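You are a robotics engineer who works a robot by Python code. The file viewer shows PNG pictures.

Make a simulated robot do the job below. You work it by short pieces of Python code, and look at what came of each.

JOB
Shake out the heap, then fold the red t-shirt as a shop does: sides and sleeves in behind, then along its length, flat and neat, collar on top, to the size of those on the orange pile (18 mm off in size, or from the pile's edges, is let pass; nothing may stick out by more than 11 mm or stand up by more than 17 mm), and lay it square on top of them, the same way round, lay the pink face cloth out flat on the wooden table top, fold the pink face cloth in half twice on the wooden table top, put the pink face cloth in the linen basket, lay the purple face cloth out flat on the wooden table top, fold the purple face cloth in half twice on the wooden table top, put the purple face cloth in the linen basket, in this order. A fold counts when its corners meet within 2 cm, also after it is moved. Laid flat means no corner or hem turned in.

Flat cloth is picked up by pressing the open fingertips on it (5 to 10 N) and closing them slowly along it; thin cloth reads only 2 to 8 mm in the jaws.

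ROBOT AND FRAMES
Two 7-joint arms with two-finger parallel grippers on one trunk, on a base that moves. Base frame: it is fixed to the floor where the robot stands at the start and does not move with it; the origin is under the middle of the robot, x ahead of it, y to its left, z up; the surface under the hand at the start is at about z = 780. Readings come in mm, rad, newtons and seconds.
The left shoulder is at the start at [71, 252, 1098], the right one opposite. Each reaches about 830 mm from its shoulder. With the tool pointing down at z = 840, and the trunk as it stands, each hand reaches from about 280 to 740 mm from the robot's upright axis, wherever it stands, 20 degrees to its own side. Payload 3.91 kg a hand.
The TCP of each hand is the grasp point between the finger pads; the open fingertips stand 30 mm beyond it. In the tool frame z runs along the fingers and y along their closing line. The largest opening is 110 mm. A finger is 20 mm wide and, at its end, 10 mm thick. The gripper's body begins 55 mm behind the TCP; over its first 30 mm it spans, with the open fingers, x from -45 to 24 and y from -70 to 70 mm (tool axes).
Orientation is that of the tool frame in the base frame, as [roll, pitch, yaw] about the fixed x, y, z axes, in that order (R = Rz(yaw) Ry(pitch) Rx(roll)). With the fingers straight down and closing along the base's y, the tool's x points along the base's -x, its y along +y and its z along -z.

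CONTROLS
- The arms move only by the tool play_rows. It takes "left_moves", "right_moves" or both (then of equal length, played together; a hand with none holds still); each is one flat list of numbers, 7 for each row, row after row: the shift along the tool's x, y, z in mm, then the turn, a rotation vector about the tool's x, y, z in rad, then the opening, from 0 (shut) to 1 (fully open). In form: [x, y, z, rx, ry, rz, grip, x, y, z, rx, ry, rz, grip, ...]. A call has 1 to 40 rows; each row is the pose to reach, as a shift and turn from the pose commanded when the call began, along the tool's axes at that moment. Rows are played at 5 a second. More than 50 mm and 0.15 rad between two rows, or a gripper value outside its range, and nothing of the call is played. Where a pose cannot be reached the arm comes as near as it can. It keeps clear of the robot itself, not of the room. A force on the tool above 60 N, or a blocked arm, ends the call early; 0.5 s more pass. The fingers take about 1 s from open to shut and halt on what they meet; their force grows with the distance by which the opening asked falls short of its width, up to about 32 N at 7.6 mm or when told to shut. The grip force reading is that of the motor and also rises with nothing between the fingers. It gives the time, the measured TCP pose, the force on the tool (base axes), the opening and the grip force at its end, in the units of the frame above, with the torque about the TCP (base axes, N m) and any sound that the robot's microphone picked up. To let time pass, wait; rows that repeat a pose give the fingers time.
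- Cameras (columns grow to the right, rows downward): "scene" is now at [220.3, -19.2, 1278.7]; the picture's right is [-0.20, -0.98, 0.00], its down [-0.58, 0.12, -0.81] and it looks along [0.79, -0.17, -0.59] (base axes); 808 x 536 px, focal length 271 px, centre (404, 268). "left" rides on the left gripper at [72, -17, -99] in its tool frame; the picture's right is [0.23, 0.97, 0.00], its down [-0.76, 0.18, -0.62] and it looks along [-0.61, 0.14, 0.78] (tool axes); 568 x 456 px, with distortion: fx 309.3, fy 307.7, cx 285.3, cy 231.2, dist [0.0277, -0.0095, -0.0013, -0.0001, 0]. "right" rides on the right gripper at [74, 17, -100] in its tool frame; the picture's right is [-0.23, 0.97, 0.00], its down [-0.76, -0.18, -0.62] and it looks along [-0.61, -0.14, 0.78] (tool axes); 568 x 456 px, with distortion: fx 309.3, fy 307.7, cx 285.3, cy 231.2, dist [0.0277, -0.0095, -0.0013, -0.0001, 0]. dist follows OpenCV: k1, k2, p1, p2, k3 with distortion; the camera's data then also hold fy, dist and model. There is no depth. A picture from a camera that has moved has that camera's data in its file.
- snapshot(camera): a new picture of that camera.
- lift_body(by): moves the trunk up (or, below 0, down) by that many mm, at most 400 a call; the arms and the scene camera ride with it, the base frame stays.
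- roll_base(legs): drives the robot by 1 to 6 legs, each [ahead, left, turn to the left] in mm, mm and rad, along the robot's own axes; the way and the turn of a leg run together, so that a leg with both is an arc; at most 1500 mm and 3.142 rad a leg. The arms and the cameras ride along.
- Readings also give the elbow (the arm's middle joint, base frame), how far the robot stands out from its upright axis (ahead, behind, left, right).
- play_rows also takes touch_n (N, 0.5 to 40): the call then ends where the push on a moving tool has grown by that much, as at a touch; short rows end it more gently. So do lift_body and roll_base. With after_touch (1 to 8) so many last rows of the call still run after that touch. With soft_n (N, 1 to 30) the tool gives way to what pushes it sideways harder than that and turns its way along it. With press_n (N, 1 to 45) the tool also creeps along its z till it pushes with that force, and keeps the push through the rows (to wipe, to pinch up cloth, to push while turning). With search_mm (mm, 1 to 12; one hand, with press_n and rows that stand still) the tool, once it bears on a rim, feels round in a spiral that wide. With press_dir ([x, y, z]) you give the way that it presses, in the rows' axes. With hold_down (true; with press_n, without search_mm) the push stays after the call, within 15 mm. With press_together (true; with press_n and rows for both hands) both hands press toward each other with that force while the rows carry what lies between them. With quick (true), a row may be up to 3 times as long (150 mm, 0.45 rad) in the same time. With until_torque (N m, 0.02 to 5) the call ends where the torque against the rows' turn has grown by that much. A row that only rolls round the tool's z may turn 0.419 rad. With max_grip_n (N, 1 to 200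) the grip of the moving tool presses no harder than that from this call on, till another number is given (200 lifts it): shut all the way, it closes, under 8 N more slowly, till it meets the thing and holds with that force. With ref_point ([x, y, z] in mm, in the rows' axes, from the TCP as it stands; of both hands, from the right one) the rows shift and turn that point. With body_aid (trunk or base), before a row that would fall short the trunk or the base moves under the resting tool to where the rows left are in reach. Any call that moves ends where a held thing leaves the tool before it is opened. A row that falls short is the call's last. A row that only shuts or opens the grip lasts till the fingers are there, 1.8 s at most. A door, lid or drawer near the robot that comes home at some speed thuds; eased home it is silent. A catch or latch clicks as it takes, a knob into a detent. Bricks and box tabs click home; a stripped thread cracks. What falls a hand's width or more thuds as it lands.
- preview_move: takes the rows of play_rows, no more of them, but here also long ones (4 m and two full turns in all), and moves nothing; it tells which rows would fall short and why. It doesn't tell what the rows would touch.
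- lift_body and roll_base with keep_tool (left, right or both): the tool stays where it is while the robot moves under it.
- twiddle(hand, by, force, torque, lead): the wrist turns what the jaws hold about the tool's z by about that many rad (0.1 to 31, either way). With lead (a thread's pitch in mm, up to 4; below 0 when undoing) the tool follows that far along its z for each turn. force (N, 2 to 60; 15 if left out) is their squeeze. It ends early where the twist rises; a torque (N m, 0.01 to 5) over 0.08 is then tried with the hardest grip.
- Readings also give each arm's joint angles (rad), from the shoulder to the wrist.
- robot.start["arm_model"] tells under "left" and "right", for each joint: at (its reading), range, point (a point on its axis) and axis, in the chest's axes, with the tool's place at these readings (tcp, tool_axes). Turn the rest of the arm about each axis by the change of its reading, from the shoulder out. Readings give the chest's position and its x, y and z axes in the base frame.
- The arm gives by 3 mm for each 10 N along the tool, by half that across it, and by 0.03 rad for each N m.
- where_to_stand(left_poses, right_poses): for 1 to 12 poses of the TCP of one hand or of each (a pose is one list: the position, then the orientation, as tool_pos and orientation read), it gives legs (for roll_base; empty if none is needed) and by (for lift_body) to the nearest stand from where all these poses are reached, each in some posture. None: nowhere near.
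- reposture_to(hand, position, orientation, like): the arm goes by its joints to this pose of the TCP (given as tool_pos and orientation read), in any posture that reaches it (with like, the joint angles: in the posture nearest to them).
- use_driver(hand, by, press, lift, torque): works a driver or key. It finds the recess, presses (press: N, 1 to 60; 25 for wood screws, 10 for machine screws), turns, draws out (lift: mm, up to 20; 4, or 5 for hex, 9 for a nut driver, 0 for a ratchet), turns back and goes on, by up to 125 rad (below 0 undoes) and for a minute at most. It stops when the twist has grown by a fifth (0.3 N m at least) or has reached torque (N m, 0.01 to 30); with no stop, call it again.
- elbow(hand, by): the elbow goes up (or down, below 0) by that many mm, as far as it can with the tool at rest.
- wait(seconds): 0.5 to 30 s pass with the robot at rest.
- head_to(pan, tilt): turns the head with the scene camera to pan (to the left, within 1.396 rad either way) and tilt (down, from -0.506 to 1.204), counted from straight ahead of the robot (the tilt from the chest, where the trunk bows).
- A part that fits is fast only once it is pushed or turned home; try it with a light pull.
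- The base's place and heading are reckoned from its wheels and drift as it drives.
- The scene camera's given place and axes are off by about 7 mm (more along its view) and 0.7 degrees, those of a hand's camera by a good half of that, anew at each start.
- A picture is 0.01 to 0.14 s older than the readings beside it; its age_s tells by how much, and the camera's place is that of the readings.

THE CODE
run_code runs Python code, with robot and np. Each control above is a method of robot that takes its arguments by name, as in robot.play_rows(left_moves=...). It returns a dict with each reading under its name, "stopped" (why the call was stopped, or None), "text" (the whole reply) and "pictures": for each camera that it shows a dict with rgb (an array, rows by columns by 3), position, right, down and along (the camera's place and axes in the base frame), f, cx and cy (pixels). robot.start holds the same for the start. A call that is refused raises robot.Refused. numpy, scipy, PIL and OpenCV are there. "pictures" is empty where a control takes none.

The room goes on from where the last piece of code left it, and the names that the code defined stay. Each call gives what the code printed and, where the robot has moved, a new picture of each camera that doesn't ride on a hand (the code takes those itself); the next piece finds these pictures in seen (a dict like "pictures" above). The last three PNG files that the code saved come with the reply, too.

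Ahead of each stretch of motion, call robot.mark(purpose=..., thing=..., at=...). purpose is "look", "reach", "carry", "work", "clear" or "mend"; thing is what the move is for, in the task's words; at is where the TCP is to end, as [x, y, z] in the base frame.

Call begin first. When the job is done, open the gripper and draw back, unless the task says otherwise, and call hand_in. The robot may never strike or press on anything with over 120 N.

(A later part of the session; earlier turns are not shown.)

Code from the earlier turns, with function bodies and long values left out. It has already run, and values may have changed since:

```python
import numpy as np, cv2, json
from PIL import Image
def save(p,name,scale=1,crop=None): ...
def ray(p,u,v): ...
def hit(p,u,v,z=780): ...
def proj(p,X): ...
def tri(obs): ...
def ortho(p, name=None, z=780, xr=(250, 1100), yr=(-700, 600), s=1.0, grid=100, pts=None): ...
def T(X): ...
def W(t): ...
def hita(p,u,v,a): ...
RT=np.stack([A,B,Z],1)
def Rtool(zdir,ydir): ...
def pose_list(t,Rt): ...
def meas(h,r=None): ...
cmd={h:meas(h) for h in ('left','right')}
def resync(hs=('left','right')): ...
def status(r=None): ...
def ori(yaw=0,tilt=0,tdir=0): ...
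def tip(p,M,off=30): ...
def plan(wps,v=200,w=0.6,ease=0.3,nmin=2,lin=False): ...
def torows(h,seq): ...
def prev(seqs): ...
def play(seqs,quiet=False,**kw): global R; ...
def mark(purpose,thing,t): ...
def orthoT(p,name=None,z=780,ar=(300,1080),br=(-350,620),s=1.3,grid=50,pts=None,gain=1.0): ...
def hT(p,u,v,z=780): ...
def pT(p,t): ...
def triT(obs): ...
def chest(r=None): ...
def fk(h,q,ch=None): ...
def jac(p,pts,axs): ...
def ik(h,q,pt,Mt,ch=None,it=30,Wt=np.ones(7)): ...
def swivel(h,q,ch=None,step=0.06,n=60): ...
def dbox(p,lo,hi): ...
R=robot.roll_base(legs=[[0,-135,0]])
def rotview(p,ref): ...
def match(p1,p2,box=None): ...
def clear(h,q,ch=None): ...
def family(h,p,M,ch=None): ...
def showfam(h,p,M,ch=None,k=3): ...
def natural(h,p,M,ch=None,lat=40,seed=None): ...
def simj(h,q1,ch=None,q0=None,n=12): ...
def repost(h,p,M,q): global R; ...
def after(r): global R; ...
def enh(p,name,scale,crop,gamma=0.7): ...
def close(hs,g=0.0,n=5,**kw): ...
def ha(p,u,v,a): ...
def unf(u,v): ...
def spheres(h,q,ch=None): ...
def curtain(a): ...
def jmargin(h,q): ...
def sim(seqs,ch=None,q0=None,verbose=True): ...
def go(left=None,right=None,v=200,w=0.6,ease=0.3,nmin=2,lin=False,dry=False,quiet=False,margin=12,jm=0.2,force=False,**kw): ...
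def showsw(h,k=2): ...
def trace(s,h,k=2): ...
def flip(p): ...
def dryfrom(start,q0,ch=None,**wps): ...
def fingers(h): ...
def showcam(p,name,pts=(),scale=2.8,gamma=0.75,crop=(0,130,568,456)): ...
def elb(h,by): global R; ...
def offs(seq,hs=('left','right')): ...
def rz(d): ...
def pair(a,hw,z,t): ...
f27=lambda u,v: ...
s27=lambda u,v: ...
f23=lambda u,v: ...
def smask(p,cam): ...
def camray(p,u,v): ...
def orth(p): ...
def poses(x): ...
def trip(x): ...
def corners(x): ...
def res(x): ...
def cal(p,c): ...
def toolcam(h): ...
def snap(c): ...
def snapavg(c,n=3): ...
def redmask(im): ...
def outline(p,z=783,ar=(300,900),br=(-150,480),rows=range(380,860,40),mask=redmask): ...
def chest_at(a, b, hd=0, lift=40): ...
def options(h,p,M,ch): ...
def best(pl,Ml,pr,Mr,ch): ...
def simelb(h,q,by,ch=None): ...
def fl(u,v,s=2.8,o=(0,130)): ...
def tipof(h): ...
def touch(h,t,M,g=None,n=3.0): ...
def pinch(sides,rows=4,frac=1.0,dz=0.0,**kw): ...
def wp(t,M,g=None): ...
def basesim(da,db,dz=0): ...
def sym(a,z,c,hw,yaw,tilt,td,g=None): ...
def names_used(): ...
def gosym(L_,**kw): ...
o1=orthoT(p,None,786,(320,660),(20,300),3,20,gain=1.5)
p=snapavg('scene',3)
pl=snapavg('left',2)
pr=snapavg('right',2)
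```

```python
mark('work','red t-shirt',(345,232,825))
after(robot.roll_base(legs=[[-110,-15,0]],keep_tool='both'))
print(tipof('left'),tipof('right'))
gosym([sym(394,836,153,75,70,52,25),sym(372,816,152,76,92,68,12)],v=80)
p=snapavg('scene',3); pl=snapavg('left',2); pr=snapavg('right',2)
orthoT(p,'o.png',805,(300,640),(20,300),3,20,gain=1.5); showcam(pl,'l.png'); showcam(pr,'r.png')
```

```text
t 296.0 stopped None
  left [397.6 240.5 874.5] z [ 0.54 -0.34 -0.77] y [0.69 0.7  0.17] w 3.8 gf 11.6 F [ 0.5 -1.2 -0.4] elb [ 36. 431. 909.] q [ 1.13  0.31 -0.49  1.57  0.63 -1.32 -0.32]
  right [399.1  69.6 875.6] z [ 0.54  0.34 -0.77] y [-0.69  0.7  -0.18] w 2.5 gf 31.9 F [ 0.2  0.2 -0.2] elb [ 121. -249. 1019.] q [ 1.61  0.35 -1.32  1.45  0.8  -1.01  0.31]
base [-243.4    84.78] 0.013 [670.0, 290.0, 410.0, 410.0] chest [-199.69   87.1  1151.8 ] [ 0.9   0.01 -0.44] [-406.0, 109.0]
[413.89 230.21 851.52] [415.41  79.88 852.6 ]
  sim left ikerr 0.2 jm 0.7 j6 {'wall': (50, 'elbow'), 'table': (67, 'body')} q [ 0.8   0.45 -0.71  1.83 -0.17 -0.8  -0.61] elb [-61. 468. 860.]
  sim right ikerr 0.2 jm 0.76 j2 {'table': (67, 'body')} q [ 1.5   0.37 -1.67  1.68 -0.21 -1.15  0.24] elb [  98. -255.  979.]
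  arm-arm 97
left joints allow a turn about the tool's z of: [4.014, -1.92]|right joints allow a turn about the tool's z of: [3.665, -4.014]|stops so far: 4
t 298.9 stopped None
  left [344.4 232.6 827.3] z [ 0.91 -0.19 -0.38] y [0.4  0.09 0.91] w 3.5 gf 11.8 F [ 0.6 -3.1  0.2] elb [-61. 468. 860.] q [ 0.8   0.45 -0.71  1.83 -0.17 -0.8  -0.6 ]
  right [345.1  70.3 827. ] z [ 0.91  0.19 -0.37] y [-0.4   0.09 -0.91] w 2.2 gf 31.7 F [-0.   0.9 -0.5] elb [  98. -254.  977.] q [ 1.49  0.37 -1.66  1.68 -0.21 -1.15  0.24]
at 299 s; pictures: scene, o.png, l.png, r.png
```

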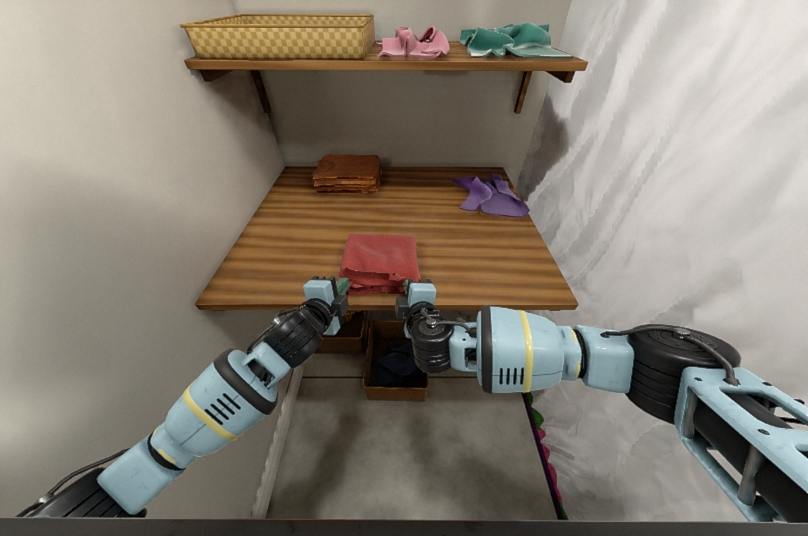

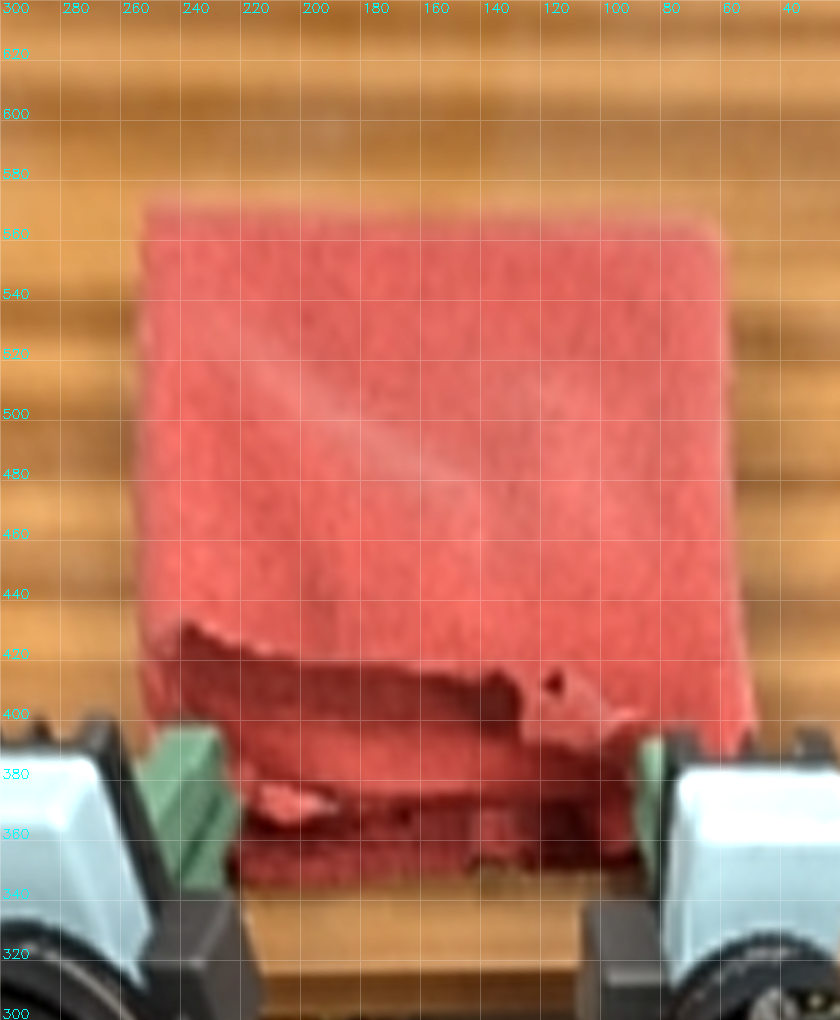

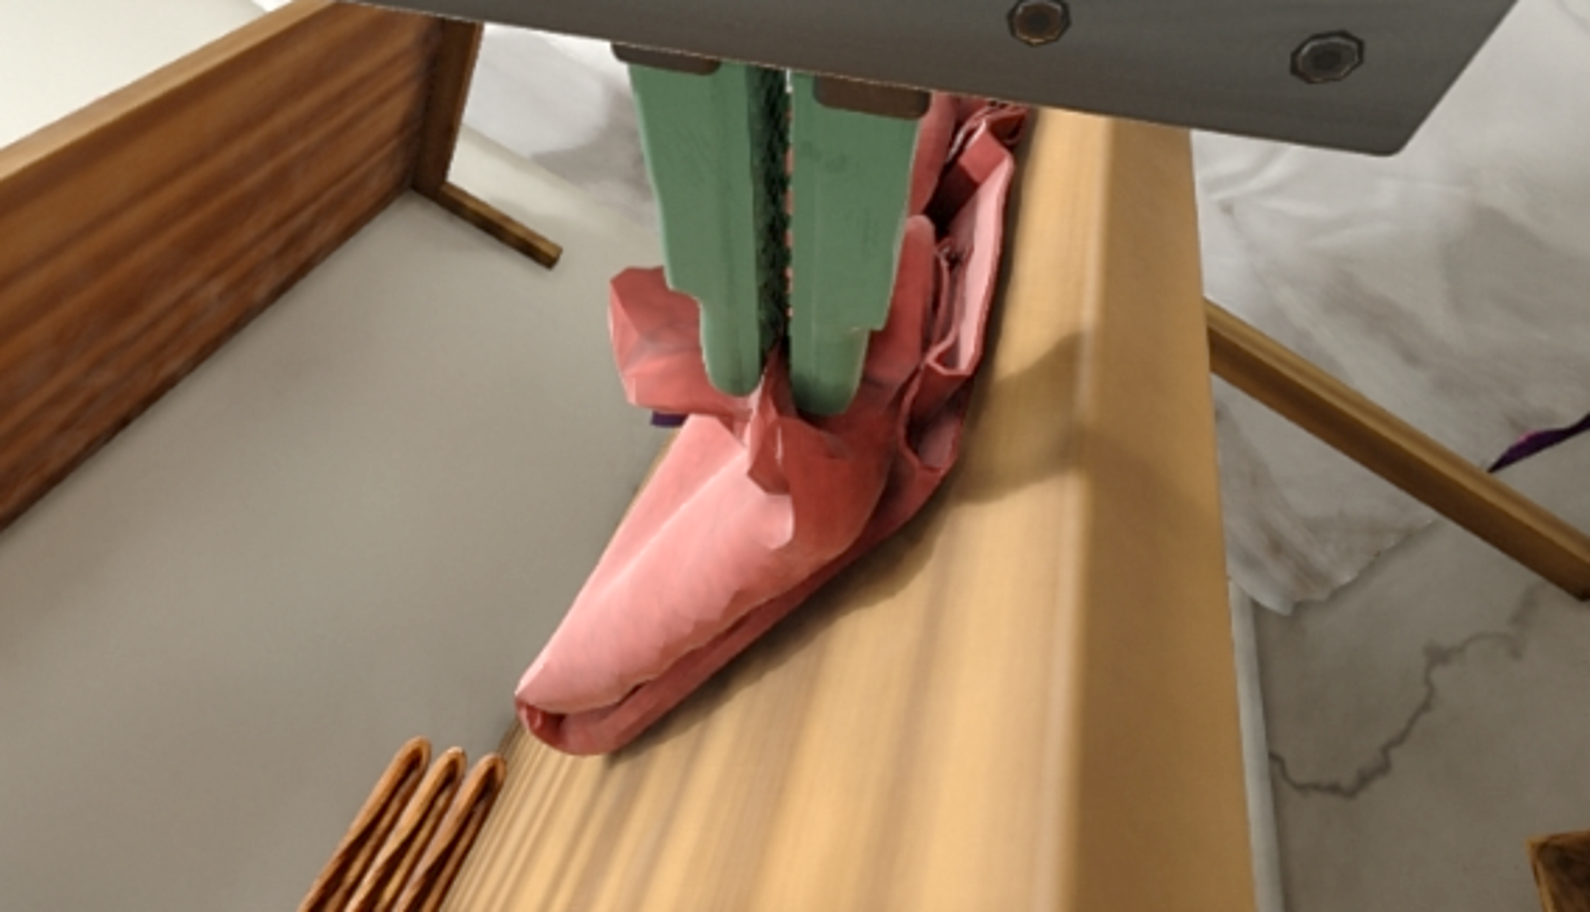

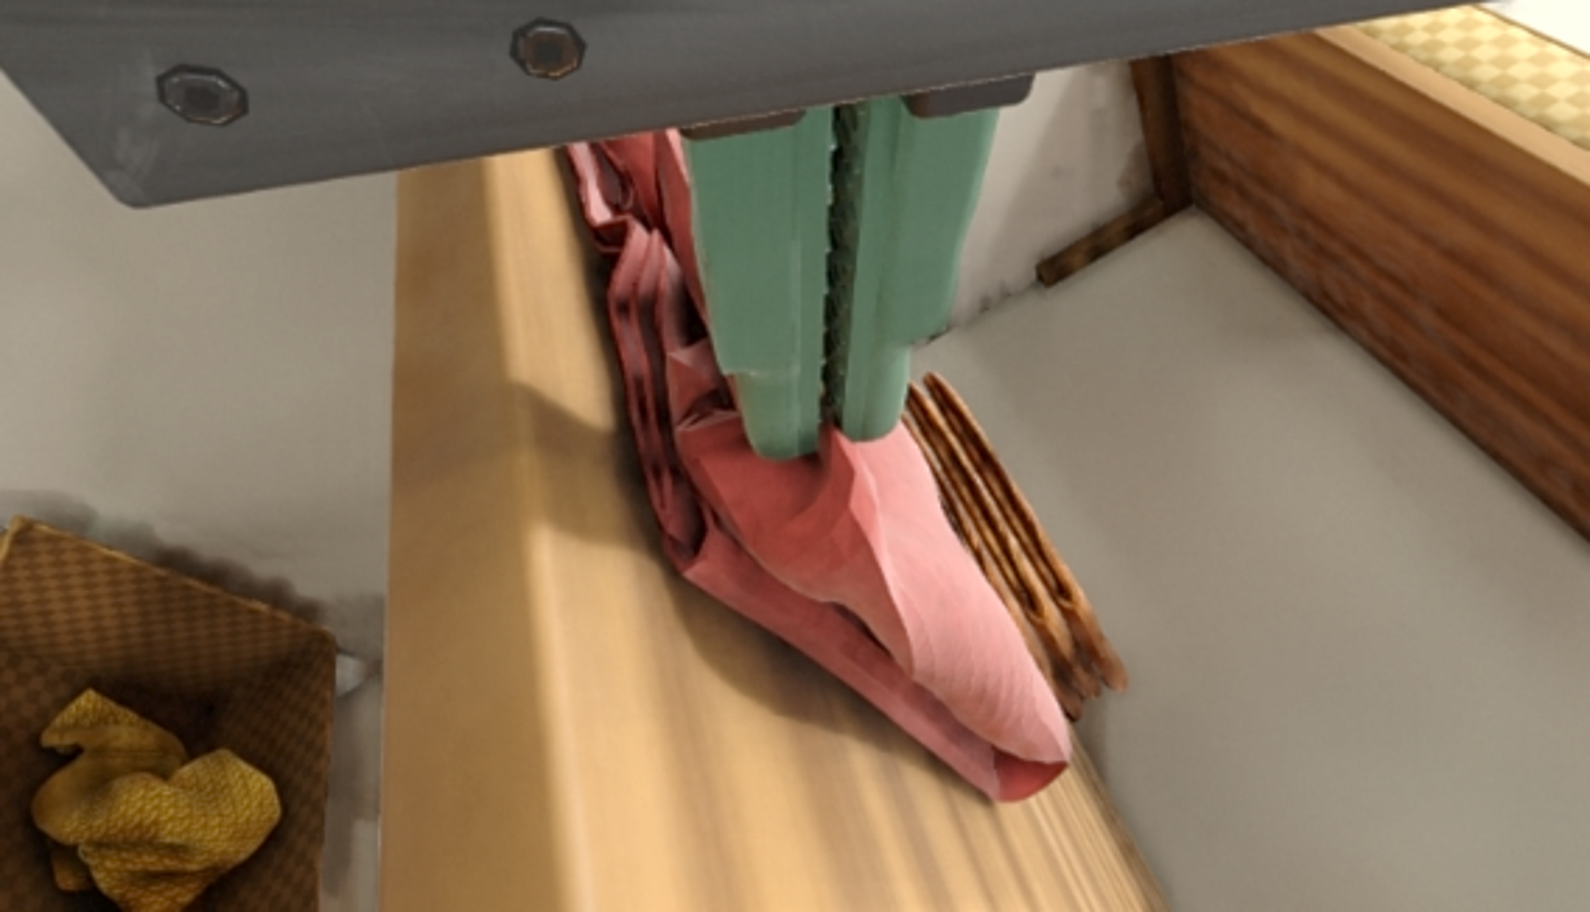

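```python
mark('clear','red t-shirt',(290,240,850))
gosym([sym(370,811,152,74,92,68,12),sym(369,812,152,74,92,68,12,0.13),sym(350,816,152,77,92,68,12,0.15),sym(320,835,152,82,92,68,12,0.15)],v=45,quiet=True)
status()
p=snapavg('scene',3); pl=snapavg('left',2); pr=snapavg('right',2)
orthoT(p,'o.png',805,(300,640),(20,300),3,20,gain=1.5)
def camrot(p,name,k,scale=2.2,gamma=0.75):
    im=np.rot90(p['rgb'],k); im=(255*(im/255.)**gamma).astype(np.uint8); Image.fromarray(cv2.resize(np.ascontiguousarray(im),None,fx=scale,fy=scale,interpolation=cv2.INTER_CUBIC)).save(name)
camrot(pl,'l.png',1); camrot(pr,'r.png',-1)
```

```text
left joints allow a turn about the tool's z of: [4.014, -1.92]|right joints allow a turn about the tool's z of: [3.84, -4.014]|stops so far: 4
t 301.9 stopped None
  left [293.2 239.4 846.3] z [ 0.91 -0.19 -0.38] y [0.4  0.09 0.91] w 16.0 gf 0.0 F [ 0.8 -1.8 -0.7] elb [-94. 489. 858.] q [ 0.7   0.52 -0.7   2.05 -0.19 -0.9  -0.6 ]
  right [293.2  64.1 846.5] z [ 0.91  0.19 -0.38] y [-0.4   0.09 -0.91] w 15.2 gf 0.0 F [-0.   0.3 -0.9] elb [  90. -274.  975.] q [ 1.48  0.43 -1.67  1.9  -0.22 -1.31  0.22]
at 302 s; pictures: scene, o.png, l.png, r.png
```

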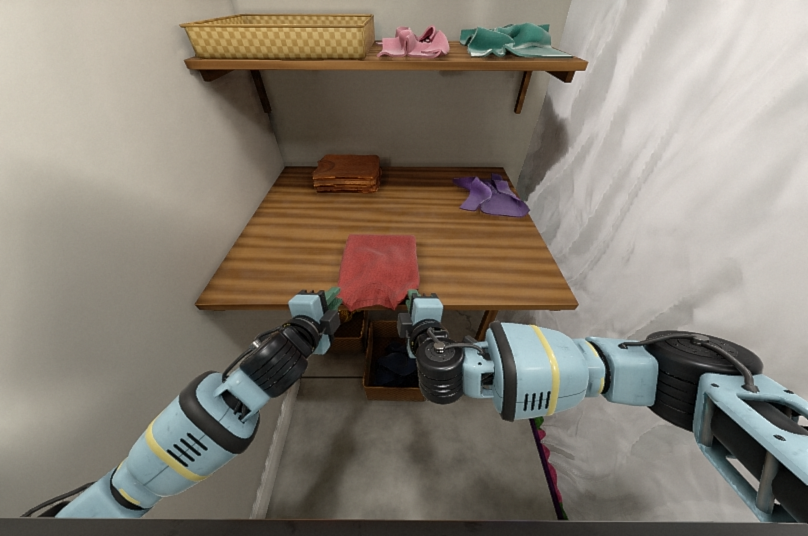

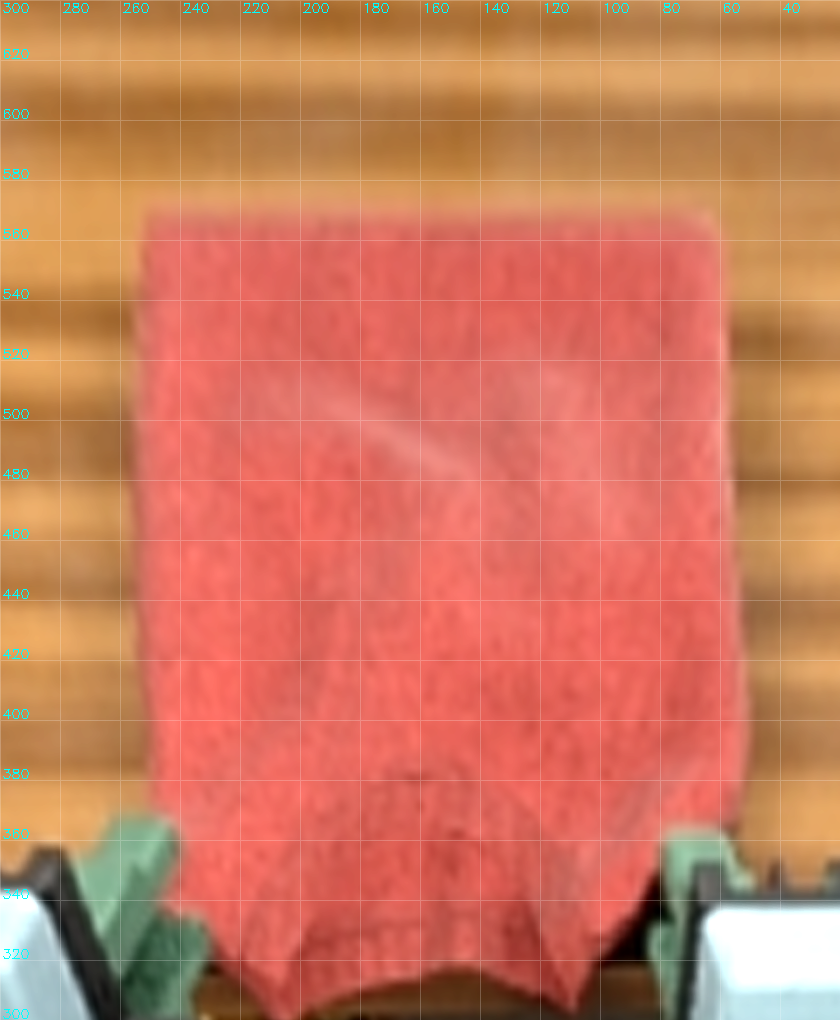

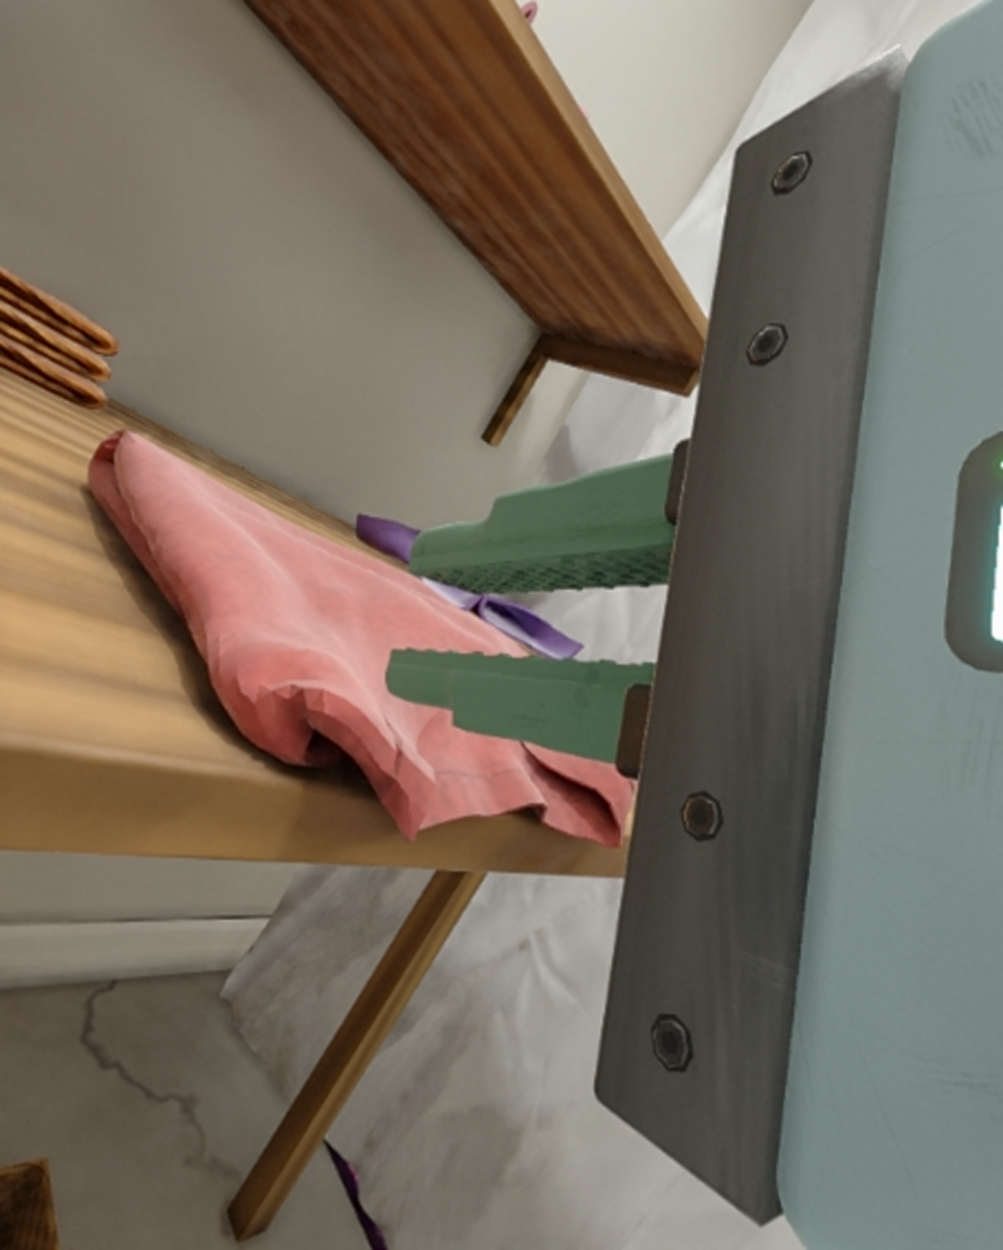

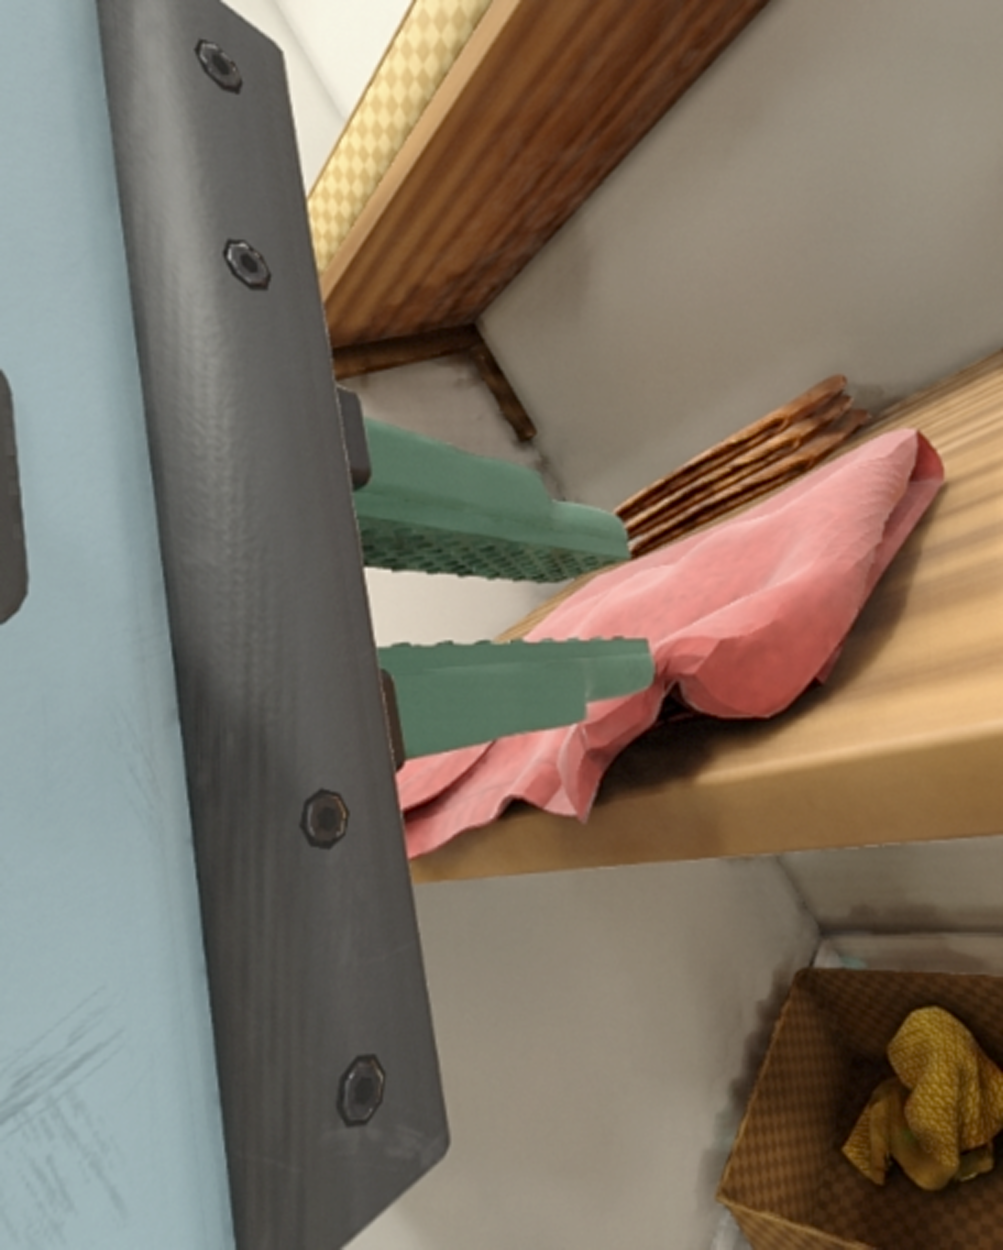

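```python
def ur(X,Y,k,s=2.2):
    c_,r_=(X+0.5)/s-0.5,(Y+0.5)/s-0.5
    return (567-r_,c_) if k==1 else (r_,455-c_)
def so(a,b,z,p_): return tuple(pT(p_,(a,b,z)))
print('left tip',triT([(pl,*ur(413,838,1)),(pr,*ur(403,858,-1)),(p,*so(299,206,805,p))]))
print('right tip',triT([(pl,*ur(618,845,1)),(pr,*ur(585,820,-1)),(p,*so(302,109,805,p))]))
print('fold L',triT([(pl,*ur(122,432,1)),(p,*so(570,251,805,p))]))
print('fold R',triT([(pr,*ur(918,430,-1)),(p,*so(568,64,805,p))]))
print('corner L',triT([(pl,*ur(300,688,1)),(p,*so(345,245,805,p))]))
print('corner R',triT([(pr,*ur(680,645,-1)),(p,*so(358,74,805,p))]))
print(T(pl['position']),T(pr['position']),T(p['position']))
save(p,'s.png',6,(300,140,440,320))
```

```text
left tip (array([316.2, 206. , 782.7]), [5.1, 6.4, 5.6])
right tip (array([314.2, 105.5, 789. ]), [3.4, 4.9, 4.4])
fold L (array([553.5, 244.7, 816.1]), [2.8, 2.8])
fold R (array([565.9,  60.7, 808.7]), [3.8, 3.8])
corner L (array([339.9, 241.8, 805.6]), [4.3, 4.3])
corner R (array([350.3,  74.1, 814.6]), [0.1, 0.1])
[199.77 334.57 855.78] [208.15 -22.76 853.68] [ -50.38   84.4  1305.56]
at 302 s; pictures: s.png
```

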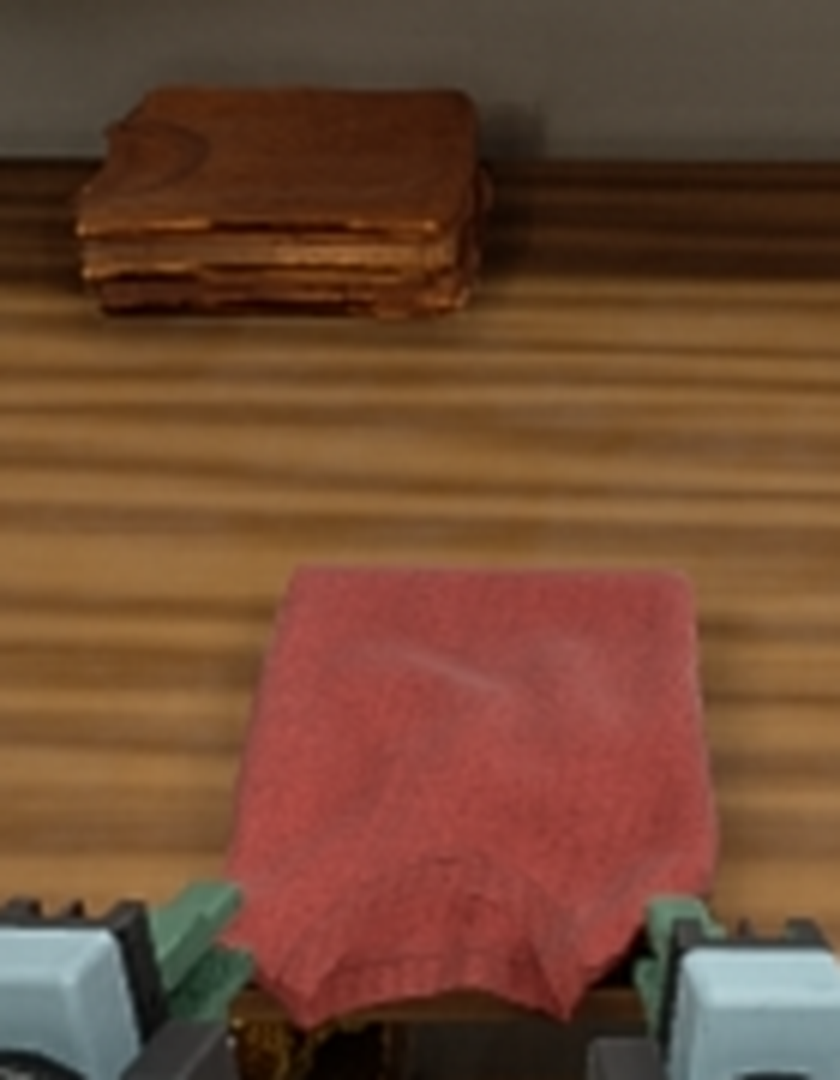

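```python
def camat(p_,h,tcp,M):
    P0,M0=meas(h); q_=dict(p_); Rr=RT@M@M0.T@RT.T
    q_['position']=W(np.array(tcp)+M@M0.T@(T(p_['position'])-P0))
    for k in ('right','down','along'): q_[k]=Rr@np.array(p_[k])
    return q_
c1=camat(pl,'left',(720,325.2,905),ori(-30,32,-30)); c2=camat(pl,'left',(777.6,348.7,860),ori(-42,35,-42))
c3=camat(pl,'left',(676,296.5,931),ori(-25,30,-25)); c4=camat(pl,'left',(677.5,244.5,912.3),ori(-20,25,-20))
c5=camat(pl,'left',(688.5,223.6,884.8),ori(-8,22,-8)); c6=camat(pr,'right',(770.1,217.2,861.8),ori(30,43,30))
c7=camat(pl,'left',(729.8,252.6,911.6),ori(-8,30,-8)); c8=camat(pr,'right',(732.6,117.5,882.4),ori(45,37,45))
c9=camat(pl,'left',(687.8,327.5,911.6),ori(-35,28,-35)); c10=camat(pl,'left',(650.3,258.6,975.4),ori(-70,38,-35))
F=lambda c,x_,y_:(c,*fl(x_,y_))
print('near tip',triT([F(c1,243,293),F(c2,143,241),F(c3,257,282),F(c4,165,187),F(c9,226,264)]))
print('far tip',triT([F(c1,298,191),F(c2,166,139),F(c3,324,191),F(c4,274,100),F(c9,260,161)]))
print('near L corner',triT([F(c1,312,342),F(c2,310,292),F(c3,303,330),F(c4,178,232),F(c5,245,108),F(c7,256,292),F(c6,313,362),F(c8,420,272)]))
print('far L corner',triT([F(c1,374,150),F(c2,255,94),F(c3,400,153),F(c4,355,64),F(c7,492,134),F(c9,335,115)]))
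print('near R corner',triT([F(c4,822,232),F(c5,880,165),F(c7,950,362),F(c6,1000,335),F(c8,806,305),F(c10,572,560)]))
print('far R corner',triT([F(c1,815,168),F(c3,790,170),F(c4,768,88),F(c6,1080,195),F(c7,910,198),F(c10,365,474)]))
```

```text
near tip (array([880.2, 432.8, 835.9]), [0.0, 2.0, 0.9, 0.5, 2.2])
far tip (array([984.5, 433.5, 835.6]), [0.8, 1.7, 0.9, 0.3, 2.9])
near L corner (array([844.5, 410.7, 835.8]), [0.9, 3.3, 1.0, 2.7, 3.3, 3.6, 2.8, 3.0])
far L corner (array([1022.6,  408. ,  844.1]), [1.7, 3.6, 1.9, 0.4, 0.9, 4.7])
near R corner (array([846. , 199.5, 836.3]), [3.9, 2.5, 4.3, 6.3, 2.7, 2.6])
far R corner (array([1030.7,  194.7,  839.1]), [1.9, 4.2, 3.1, 3.9, 4.4, 4.5])
at 302 s; pictures: none, as the robot has not moved
```

```python
C0=np.array([455,154.]); C1=np.array([388,150.])
def rotpose(s,z=793,tlL=(20,25),tlR=(0,25),yR=180,c0=C0,c1=C1,uL=-63,uR=75,v_=24):
    ang=-90*s; Rm=rz(ang)[:2,:2]; sa=max(0,(s-0.35)/0.65); c=c0+(c1-c0)*sa
    pL=c+Rm@[uL,v_]; pR=c+Rm@[uR,v_]
    return wp((*pL,z),ori(ang,tlL[0]+(tlL[1]-tlL[0])*s,ang),0.8), wp((*pR,z),ori(yR+ang,tlR[0]+(tlR[1]-tlR[0])*s,180+ang),0.8)
for ba,bb,lf in ((-60,120,40),(-100,120,40),(-60,120,100),(-30,120,100),(-100,140,40),(-60,90,40)):
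    ch=chest_at(ba,bb,0,lf); o=[]
    for s_ in (0,0.5,1):
        l_,r__=rotpose(s_); b_=best(l_[0],l_[1],r__[0],r__[1],ch); o.append((b_[:6],)+tuple([int(v) for v in x_] for x_ in b_[8:]))
    print(ba,bb,lf,o)
```

```text
-60 120 40 [((10, 54, 93, 28, 0.21, 0.2), [239, 467, 924], [313, -36, 1062]), ((35, 35, 93, 125, 0.33, 0.39), [165, 486, 872], [336, -108, 1133]), ((32, 37, 77, 153, 0.31, 0.51), [185, 484, 884], [224, -253, 921])]
-100 120 40 [((-999,),), ((32, 64, 93, 125, 0.32, 0.31), [139, 457, 870], [282, -71, 1063]), ((37, 37, 77, 153, 0.38, 0.5), [175, 484, 908], [274, -254, 1135])]
-60 120 100 [((-999,),), ((0, 10, 93, 125, 0.65, 0.15), [158, 511, 965], [282, -36, 1120]), ((56, 59, 78, 153, 0.43, 0.47), [151, 462, 938], [284, -245, 1159])]
-30 120 100 [((-18, 52, 93, 14, 0.68, 0.06), [305, 469, 1100], [289, 8, 1103]), ((54, 60, 93, 125, 0.45, 0.42), [123, 461, 907], [317, -108, 1094]), ((46, 46, 77, 153, 0.43, 0.68), [162, 475, 931], [214, -254, 978])]
-100 140 40 [((-999,),), ((42, 42, 93, 125, 0.36, 0.37), [153, 479, 880], [279, -73, 1040]), ((34, 47, 77, 153, 0.32, 0.5), [173, 474, 894], [267, -250, 1134])]
-60 90 40 [((-26, 88, 93, 15, 0.12, 0.02), [191, 433, 880], [292, -10, 1070]), ((41, 41, 93, 125, 0.36, 0.37), [156, 480, 877], [332, -122, 1098]), ((33, 45, 77, 153, 0.31, 0.51), [176, 476, 888], [234, -259, 919])]
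at 302 s; pictures: none, as the robot has not moved
```

```python
C1=np.array([392,150.])
def rp(s,cL,cR,tlL,tlR,z=(793,793),c0=C0,c1=C1):
    """cL,cR: pairs of contact points (u,v) in the packet frame, first = +y finger"""
    ang=-90*s; Rm=rz(ang)[:2,:2]; sa=max(0,(s-0.3)/0.7); c=c0+(c1-c0)*sa; o=[]
    for cc,tl_,z_ in ((cL,tlL,z[0]),(cR,tlR,z[1])):
        a_,b_=np.array(cc,float); d=a_-b_; yw=np.degrees(np.arctan2(-d[0],d[1]))+ang; t_=tl_[0]+(tl_[1]-tl_[0])*s
        f=np.array([np.cos(np.radians(yw)),np.sin(np.radians(yw))])
        m=c+Rm@((a_+b_)/2)+f*10*np.cos(np.radians(t_))*np.clip(t_/8,-1,1)
        o.append(wp((*m,z_+10*abs(np.sin(np.radians(t_)))),ori(yw,t_,yw),(np.linalg.norm(d)-10)/110))
    return o
lay={'sides':(((60,65),(-55,65)),((-55,-42),(60,-42)),(25,8),(20,25)),
     'diamond':(((5,75),(-80,12)),((-5,-42),(80,8)),(25,15),(12,25))}
for nm,args in lay.items():
  for ba,bb,lf in ((-60,120,40),(-100,120,40),(-100,100,40),(-140,110,40),(-140,110,-20),(-100,110,-20)):
    ch=chest_at(ba,bb,0,lf) if lf>=0 else (chest_at(ba,bb,0,0)[0]+[3,0,lf],chest_at(ba,bb,0,0)[1]); o=[]
    for s_ in (0,0.5,1):
        l_,r__=rp(s_,*args); b_=best(l_[0],l_[1],r__[0],r__[1],ch); o.append((b_[:6],)+tuple([int(v) for v in x_] for x_ in b_[8:]))
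    print(nm,ba,bb,lf,o)
```

```text
sides -60 120 40 [((42, 42, 92, 94, 0.38, 0.45), [220, 479, 910], [264, -186, 940]), ((75, 75, 90, 83, 0.61, 0.54), [328, 446, 1118], [259, -219, 945]), ((71, 95, 93, 71, 0.56, 0.52), [335, 398, 1124], [330, -143, 1077])]
sides -100 120 40 [((48, 48, 92, 94, 0.45, 0.48), [207, 473, 937], [294, -178, 1139]), ((83, 94, 90, 83, 0.59, 0.6), [284, 422, 1063], [231, -210, 957]), ((52, 95, 93, 52, 0.43, 0.42), [296, 360, 1143], [272, -160, 1019])]
sides -100 100 40 [((55, 55, 92, 94, 0.45, 0.48), [202, 466, 938], [296, -180, 1137]), ((83, 94, 90, 83, 0.59, 0.6), [281, 418, 1063], [236, -213, 958]), ((52, 95, 93, 52, 0.43, 0.44), [297, 359, 1145], [295, -138, 1110])]
sides -140 110 40 [((65, 65, 92, 94, 0.52, 0.48), [191, 456, 965], [256, -152, 1127]), ((55, 94, 90, 83, 0.42, 0.46), [243, 360, 1047], [166, -159, 912]), ((27, 95, 93, 27, 0.32, 0.52), [254, 322, 1134], [250, -151, 1072])]
sides -140 110 -20 [((48, 56, 92, 94, 0.39, 0.39), [208, 465, 916], [234, -153, 930]), ((83, 94, 90, 83, 0.59, 0.57), [266, 397, 1064], [233, -209, 944]), ((34, 95, 93, 34, 0.47, 0.33), [268, 359, 1094], [252, -160, 975])]
sides -100 110 -20 [((34, 34, 92, 94, 0.37, 0.56), [229, 487, 901], [302, -199, 1109]), ((83, 86, 90, 83, 0.67, 0.57), [300, 435, 1083], [272, -224, 950]), ((56, 95, 93, 56, 0.56, 0.44), [306, 387, 1104], [305, -156, 1034])]
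diamond -60 120 40 [((42, 42, 95, 63, 0.4, 0.36), [180, 479, 878], [336, -106, 1151]), ((38, 38, 94, 66, 0.36, 0.42), [236, 483, 928], [255, -181, 927]), ((68, 71, 91, 68, 0.5, 0.58), [327, 450, 1145], [319, -225, 1087])]
diamond -100 120 40 [((48, 54, 95, 63, 0.44, 0.39), [161, 467, 889], [286, -99, 1063]), ((46, 46, 94, 66, 0.43, 0.46), [221, 475, 955], [230, -165, 943]), ((68, 86, 91, 68, 0.58, 0.67), [290, 435, 1125], [281, -222, 1095])]
diamond -100 100 40 [((34, 58, 95, 63, 0.45, 0.32), [155, 463, 891], [283, -95, 1064]), ((52, 52, 94, 66, 0.43, 0.51), [215, 469, 956], [295, -184, 1138]), ((68, 94, 91, 68, 0.49, 0.66), [289, 425, 1140], [287, -221, 1097])]
diamond -140 110 40 [((-999,),), ((65, 65, 94, 66, 0.5, 0.49), [202, 456, 983], [207, -146, 965]), ((68, 94, 91, 68, 0.57, 0.66), [253, 402, 1118], [247, -214, 1104])]
diamond -140 110 -20 [((24, 29, 95, 63, 0.49, 0.27), [184, 492, 898], [259, -69, 1042]), ((46, 46, 94, 66, 0.44, 0.42), [222, 475, 951], [233, -163, 928]), ((68, 94, 91, 68, 0.55, 0.75), [262, 420, 1103], [257, -227, 1067])]
diamond -100 110 -20 [((35, 45, 95, 63, 0.32, 0.36), [194, 476, 853], [292, -110, 980]), ((33, 33, 94, 66, 0.36, 0.6), [242, 488, 922], [302, -203, 1106]), ((68, 74, 91, 68, 0.57, 0.62), [296, 447, 1109], [296, -232, 1059])]
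at 302 s; pictures: none, as the robot has not moved
```

```python
def pathscore(h,q,poses,ch):
    cl=999;jm=9;qs=[]
    for p_,M__,g_ in poses:
        q,e=ik(h,q,p_,M__,ch)
        if e>1: return (-999,0,0,None)
        cl=min(cl,min(v[0] for v in clear(h,q,ch).values())); jm=min(jm,jmargin(h,q)[0]); qs.append(q)
    return (min(cl,(jm-0.15)*200),cl,jm,qs)
def armarm(ql,qr,ch=None):
    sl=spheres('left',ql,ch); sr=spheres('right',qr,ch)
    return min(np.linalg.norm(c1_-c2_)-r1-r2 for _,c1_,r1 in sl for _,c2_,r2 in sr)
SS=np.linspace(0,1,13); res={}
for nm,args in (('sides',lay['sides']),('sides0',lay['sides'][:2]+((20,0),(20,28))),('sides-',lay['sides'][:2]+((20,-8),(20,30))),('diamond',lay['diamond'])):
  for ba,bb in ((-100,100),(-70,90),(-130,90)):
    ch=chest_at(ba,bb,0,40); P_=[rp(s_,*args) for s_ in SS]; o=[]
    for i,h in enumerate(('left','right')):
        cand=[(pathscore(h,q_,[x_[i] for x_ in P_],ch),q_) for q_ in options(h,P_[0][i][0],P_[0][i][1],ch)]
        if not cand: o.append(None); continue
        o.append(max(cand,key=lambda c_:c_[0][0]))
    if any(x_ is None or x_[0][3] is None for x_ in o): print(nm,ba,bb,'none'); continue
    aa=min(armarm(a_,b_,ch) for a_,b_ in zip(o[0][0][3],o[1][0][3])); res[nm,ba,bb]=o
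    print(nm,ba,bb,'aa',round(aa),[(round(x_[0][1]),round(x_[0][2],2),fk(h,x_[1],ch)[2][3].round().tolist(),fk(h,x_[0][3][-1],ch)[2][3].round().tolist()) for h,x_ in zip(('left','right'),o)])
```

```text
sides -100 100 aa 33 [(33, 0.33, [212.0, 488.0, 965.0], [272.0, 378.0, 1018.0]), (88, 0.49, [287.0, -200.0, 1078.0], [288.0, -153.0, 1064.0])]
sides -70 90 aa 43 [(31, 0.27, [218.0, 490.0, 944.0], [291.0, 392.0, 998.0]), (88, 0.44, [316.0, -218.0, 1077.0], [312.0, -154.0, 1042.0])]
sides -130 90 aa 19 [(49, 0.38, [200.0, 472.0, 988.0], [249.0, 354.0, 1035.0]), (88, 0.48, [254.0, -181.0, 1051.0], [246.0, -159.0, 1024.0])]
sides0 -100 100 aa 37 [(42, 0.37, [220.0, 479.0, 969.0], [270.0, 393.0, 1017.0]), (85, 0.49, [287.0, -200.0, 1078.0], [285.0, -153.0, 1054.0])]
sides0 -70 90 aa 44 [(40, 0.3, [226.0, 481.0, 947.0], [288.0, 405.0, 997.0]), (85, 0.44, [319.0, -214.0, 1094.0], [317.0, -146.0, 1063.0])]
sides0 -130 90 aa 41 [(57, 0.49, [244.0, 464.0, 1135.0], [266.0, 359.0, 1132.0]), (85, 0.47, [257.0, -181.0, 1065.0], [254.0, -156.0, 1048.0])]
sides- -100 100 aa 38 [(42, 0.38, [220.0, 479.0, 969.0], [268.0, 406.0, 1017.0]), (84, 0.47, [287.0, -200.0, 1078.0], [283.0, -154.0, 1047.0])]
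sides- -70 90 aa 44 [(40, 0.31, [226.0, 481.0, 947.0], [286.0, 417.0, 999.0]), (84, 0.44, [319.0, -214.0, 1094.0], [315.0, -146.0, 1056.0])]
sides- -130 90 aa 27 [(57, 0.45, [206.0, 464.0, 993.0], [246.0, 389.0, 1034.0]), (84, 0.47, [257.0, -181.0, 1065.0], [252.0, -156.0, 1042.0])]
diamond -100 100 aa 63 [(28, 0.31, [172.0, 492.0, 921.0], [251.0, 429.0, 991.0]), (89, 0.32, [283.0, -95.0, 1064.0], [269.0, -234.0, 1035.0])]
diamond -70 90 aa 63 [(31, 0.26, [175.0, 485.0, 900.0], [264.0, 439.0, 971.0]), (89, 0.39, [315.0, -127.0, 1061.0], [295.0, -238.0, 1020.0])]
diamond -130 90 none
at 302 s; pictures: none, as the robot has not moved
```

```python
args=lay['sides'][:2]+((20,0),(20,28))
l0,r0=rp(0,*args); dB=np.array([135,8,0.])
hov=lambda w_,dz,d=0:(w_[0]+[0,0,dz]-d,w_[1],w_[2])
q0={h:np.array(R[h+'_joint angles']) for h in ('left','right')}
st,q=dryfrom(dict(cmd),q0,left=[hov(l0,75,dB)],right=[hov(r0,75,dB)])
cp,cM=chest(); ch=(cp+dB,cM); st={h:(v[0]+dB,v[1]) for h,v in st.items()}
st,q=dryfrom(st,q,ch,left=[l0],right=[r0])
P_=[rp(s_,*args) for s_ in SS[1:]]
st,q=dryfrom(st,q,ch,left=[x_[0] for x_ in P_],right=[x_[1] for x_ in P_])
```

```text
sim left ikerr 0.0 jm 0.19 j6 {'wall': (25, 'elbow')} q [ 1.35  0.31 -0.64  1.47  1.06 -1.81 -0.84] elb [ 81. 428. 960.]
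  sim right ikerr 0.0 jm 0.64 j2 {} q [ 1.77  0.24 -1.36  1.31  1.46 -1.34 -0.54] elb [ 143. -212. 1063.]
  arm-arm 85
--
  sim left ikerr 0.1 jm 0.21 j6 {} q [ 1.26  0.31 -0.68  1.39  1.   -1.67 -0.93] elb [196. 435. 935.]
  sim right ikerr 0.1 jm 0.62 j2 {} q [ 1.66  0.22 -1.41  1.23  1.4  -1.23 -0.61] elb [ 268. -196. 1028.]
  arm-arm 85
--
  sim left ikerr 0.1 jm 0.27 j6 {} q [ 1.52  0.15 -1.12  1.21  0.97 -1.7  -2.24] elb [247. 372. 991.]
  sim right ikerr 0.1 jm 0.3 j6 {} q [ 1.45  0.11 -1.45  1.77  0.52 -1.71  1.53] elb [ 238. -159.  963.]
  arm-arm 22
--
at 302 s; pictures: none, as the robot has not moved
```

```python
args=lay['sides'][:2]+((26,0),(22,28))
l0,r0=rp(0,*args)
mark('reach','red t-shirt',l0[0])
go(left=[hov(l0,70,dB)],right=[hov(r0,70,dB)],v=150,w=0.7)
after(robot.roll_base(legs=[[135,8,0]]))
for el_,er in ((0,0),(25,0),(35,30),(45,40)):
    q0={h:np.array(R[h+'_joint angles']) for h in ('left','right')}
    if el_: q0['left']=simelb('left',q0['left'],el_)
    if er: q0['right']=simelb('right',q0['right'],er)
    print('==',el_,er,fk('left',q0['left'])[2][3].round())
    P_=[rp(s_,*args) for s_ in SS]
    st,q=dryfrom(dict(cmd),q0,left=[x_[0] for x_ in P_],right=[x_[1] for x_ in P_])
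p=snapavg('scene',3); pl=snapavg('left',3); pr=snapavg('right',3)
showcam(pl,'l.png'); showcam(pr,'r.png')
Image.fromarray(np.hstack([orthoT(q_,None,797,(290,600),(30,280),2.4,20,gain=g_) for q_,g_ in ((pl,1.2),(p,1.5),(pr,1.1))])).save('o.png')
```

```text
sim left ikerr 0.0 jm 0.29 j6 {'wall': (21, 'elbow')} q [ 1.33  0.37 -0.65  1.47  1.16 -1.72 -0.86] elb [ 73. 445. 958.]
  sim right ikerr 0.1 jm 0.66 j2 {} q [ 1.76  0.26 -1.37  1.32  1.49 -1.3  -0.56] elb [ 141. -219. 1061.]
  arm-arm 100
left joints allow a turn about the tool's z of: [2.094, -4.014]|right joints allow a turn about the tool's z of: [3.491, -2.443]|stops so far: 4
t 304.7 stopped None
  left [322.3 215.1 894.7] z [-0.   -0.44 -0.9 ] y [ 1. -0. -0.] w 105.2 gf 0.1 F [ 0.3  0.3 -0.3] elb [ 72. 443. 956.] q [ 1.33  0.36 -0.63  1.47  1.16 -1.73 -0.87]
  right [322.  102.  895.2] z [-0.    0.37 -0.93] y [-1.    0.    0.01] w 104.8 gf 0.0 F [ 0.3 -0.1  0.4] elb [ 140. -217. 1057.] q [ 1.75  0.26 -1.34  1.32  1.47 -1.32 -0.56]
t 306.3 stopped None
  left [461.2 227.4 894.1] z [-0.   -0.44 -0.9 ] y [ 1.  0. -0.] w 105.2 gf 0.0 F [ 0.4 -0.4 -0.8] elb [210. 454. 956.] q [ 1.33  0.36 -0.63  1.47  1.15 -1.73 -0.87]
  right [461.  114.4 894.5] z [-0.    0.37 -0.93] y [-1.  0.  0.] w 104.8 gf 0.0 F [0.3 0.1 0.3] elb [ 279. -206. 1057.] q [ 1.75  0.26 -1.34  1.32  1.47 -1.32 -0.56]
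base [-110.44   97.53] 0.014 [640.0, 290.0, 430.0, 380.0] chest [ -60.39   98.32 1151.1 ] [ 0.9   0.01 -0.44] [-405.0, 109.0]
== 0 0 [211. 455. 956.]
  sim left ikerr 0.1 jm 0.27 j6 {'wall': (66, 'elbow')} q [ 1.53  0.15 -1.15  1.23  0.99 -1.69 -2.22] elb [252. 377. 993.]
  sim right ikerr 0.1 jm 0.28 j6 {} q [ 1.43  0.12 -1.44  1.79  0.5  -1.73  1.52] elb [ 239. -159.  957.]
  arm-arm 25
--
== 25 0 [216. 479. 980.]
  sim left ikerr 0.1 jm 0.34 j6 {'wall': (42, 'elbow')} q [ 1.6   0.17 -1.26  1.23  1.09 -1.62 -2.18] elb [ 259.  384. 1010.]
  sim right ikerr 0.1 jm 0.28 j6 {} q [ 1.43  0.12 -1.44  1.79  0.5  -1.73  1.52] elb [ 239. -159.  957.]
  arm-arm 30
--
== 35 30 [219. 489. 993.]
  sim left ikerr 0.0 jm 0.37 j6 {'wall': (33, 'elbow')} q [ 1.63  0.18 -1.32  1.23  1.14 -1.59 -2.16] elb [ 263.  387. 1019.]
  sim right ikerr 0.1 jm 0.39 j6 {} q [ 1.62  0.12 -1.62  1.79  0.66 -1.62  1.69] elb [ 266. -161. 1007.]
  arm-arm 33
--
== 45 40 [ 221.  493. 1000.]
  sim left ikerr 0.0 jm 0.39 j6 {'wall': (28, 'elbow')} q [ 1.65  0.19 -1.35  1.23  1.17 -1.57 -2.16] elb [ 264.  388. 1024.]
  sim right ikerr 0.1 jm 0.42 j6 {} q [ 1.67  0.12 -1.67  1.79  0.7  -1.59  1.73] elb [ 272. -159. 1020.]
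  arm-arm 34
--
at 306 s; pictures: scene, l.png, r.png, o.png
```

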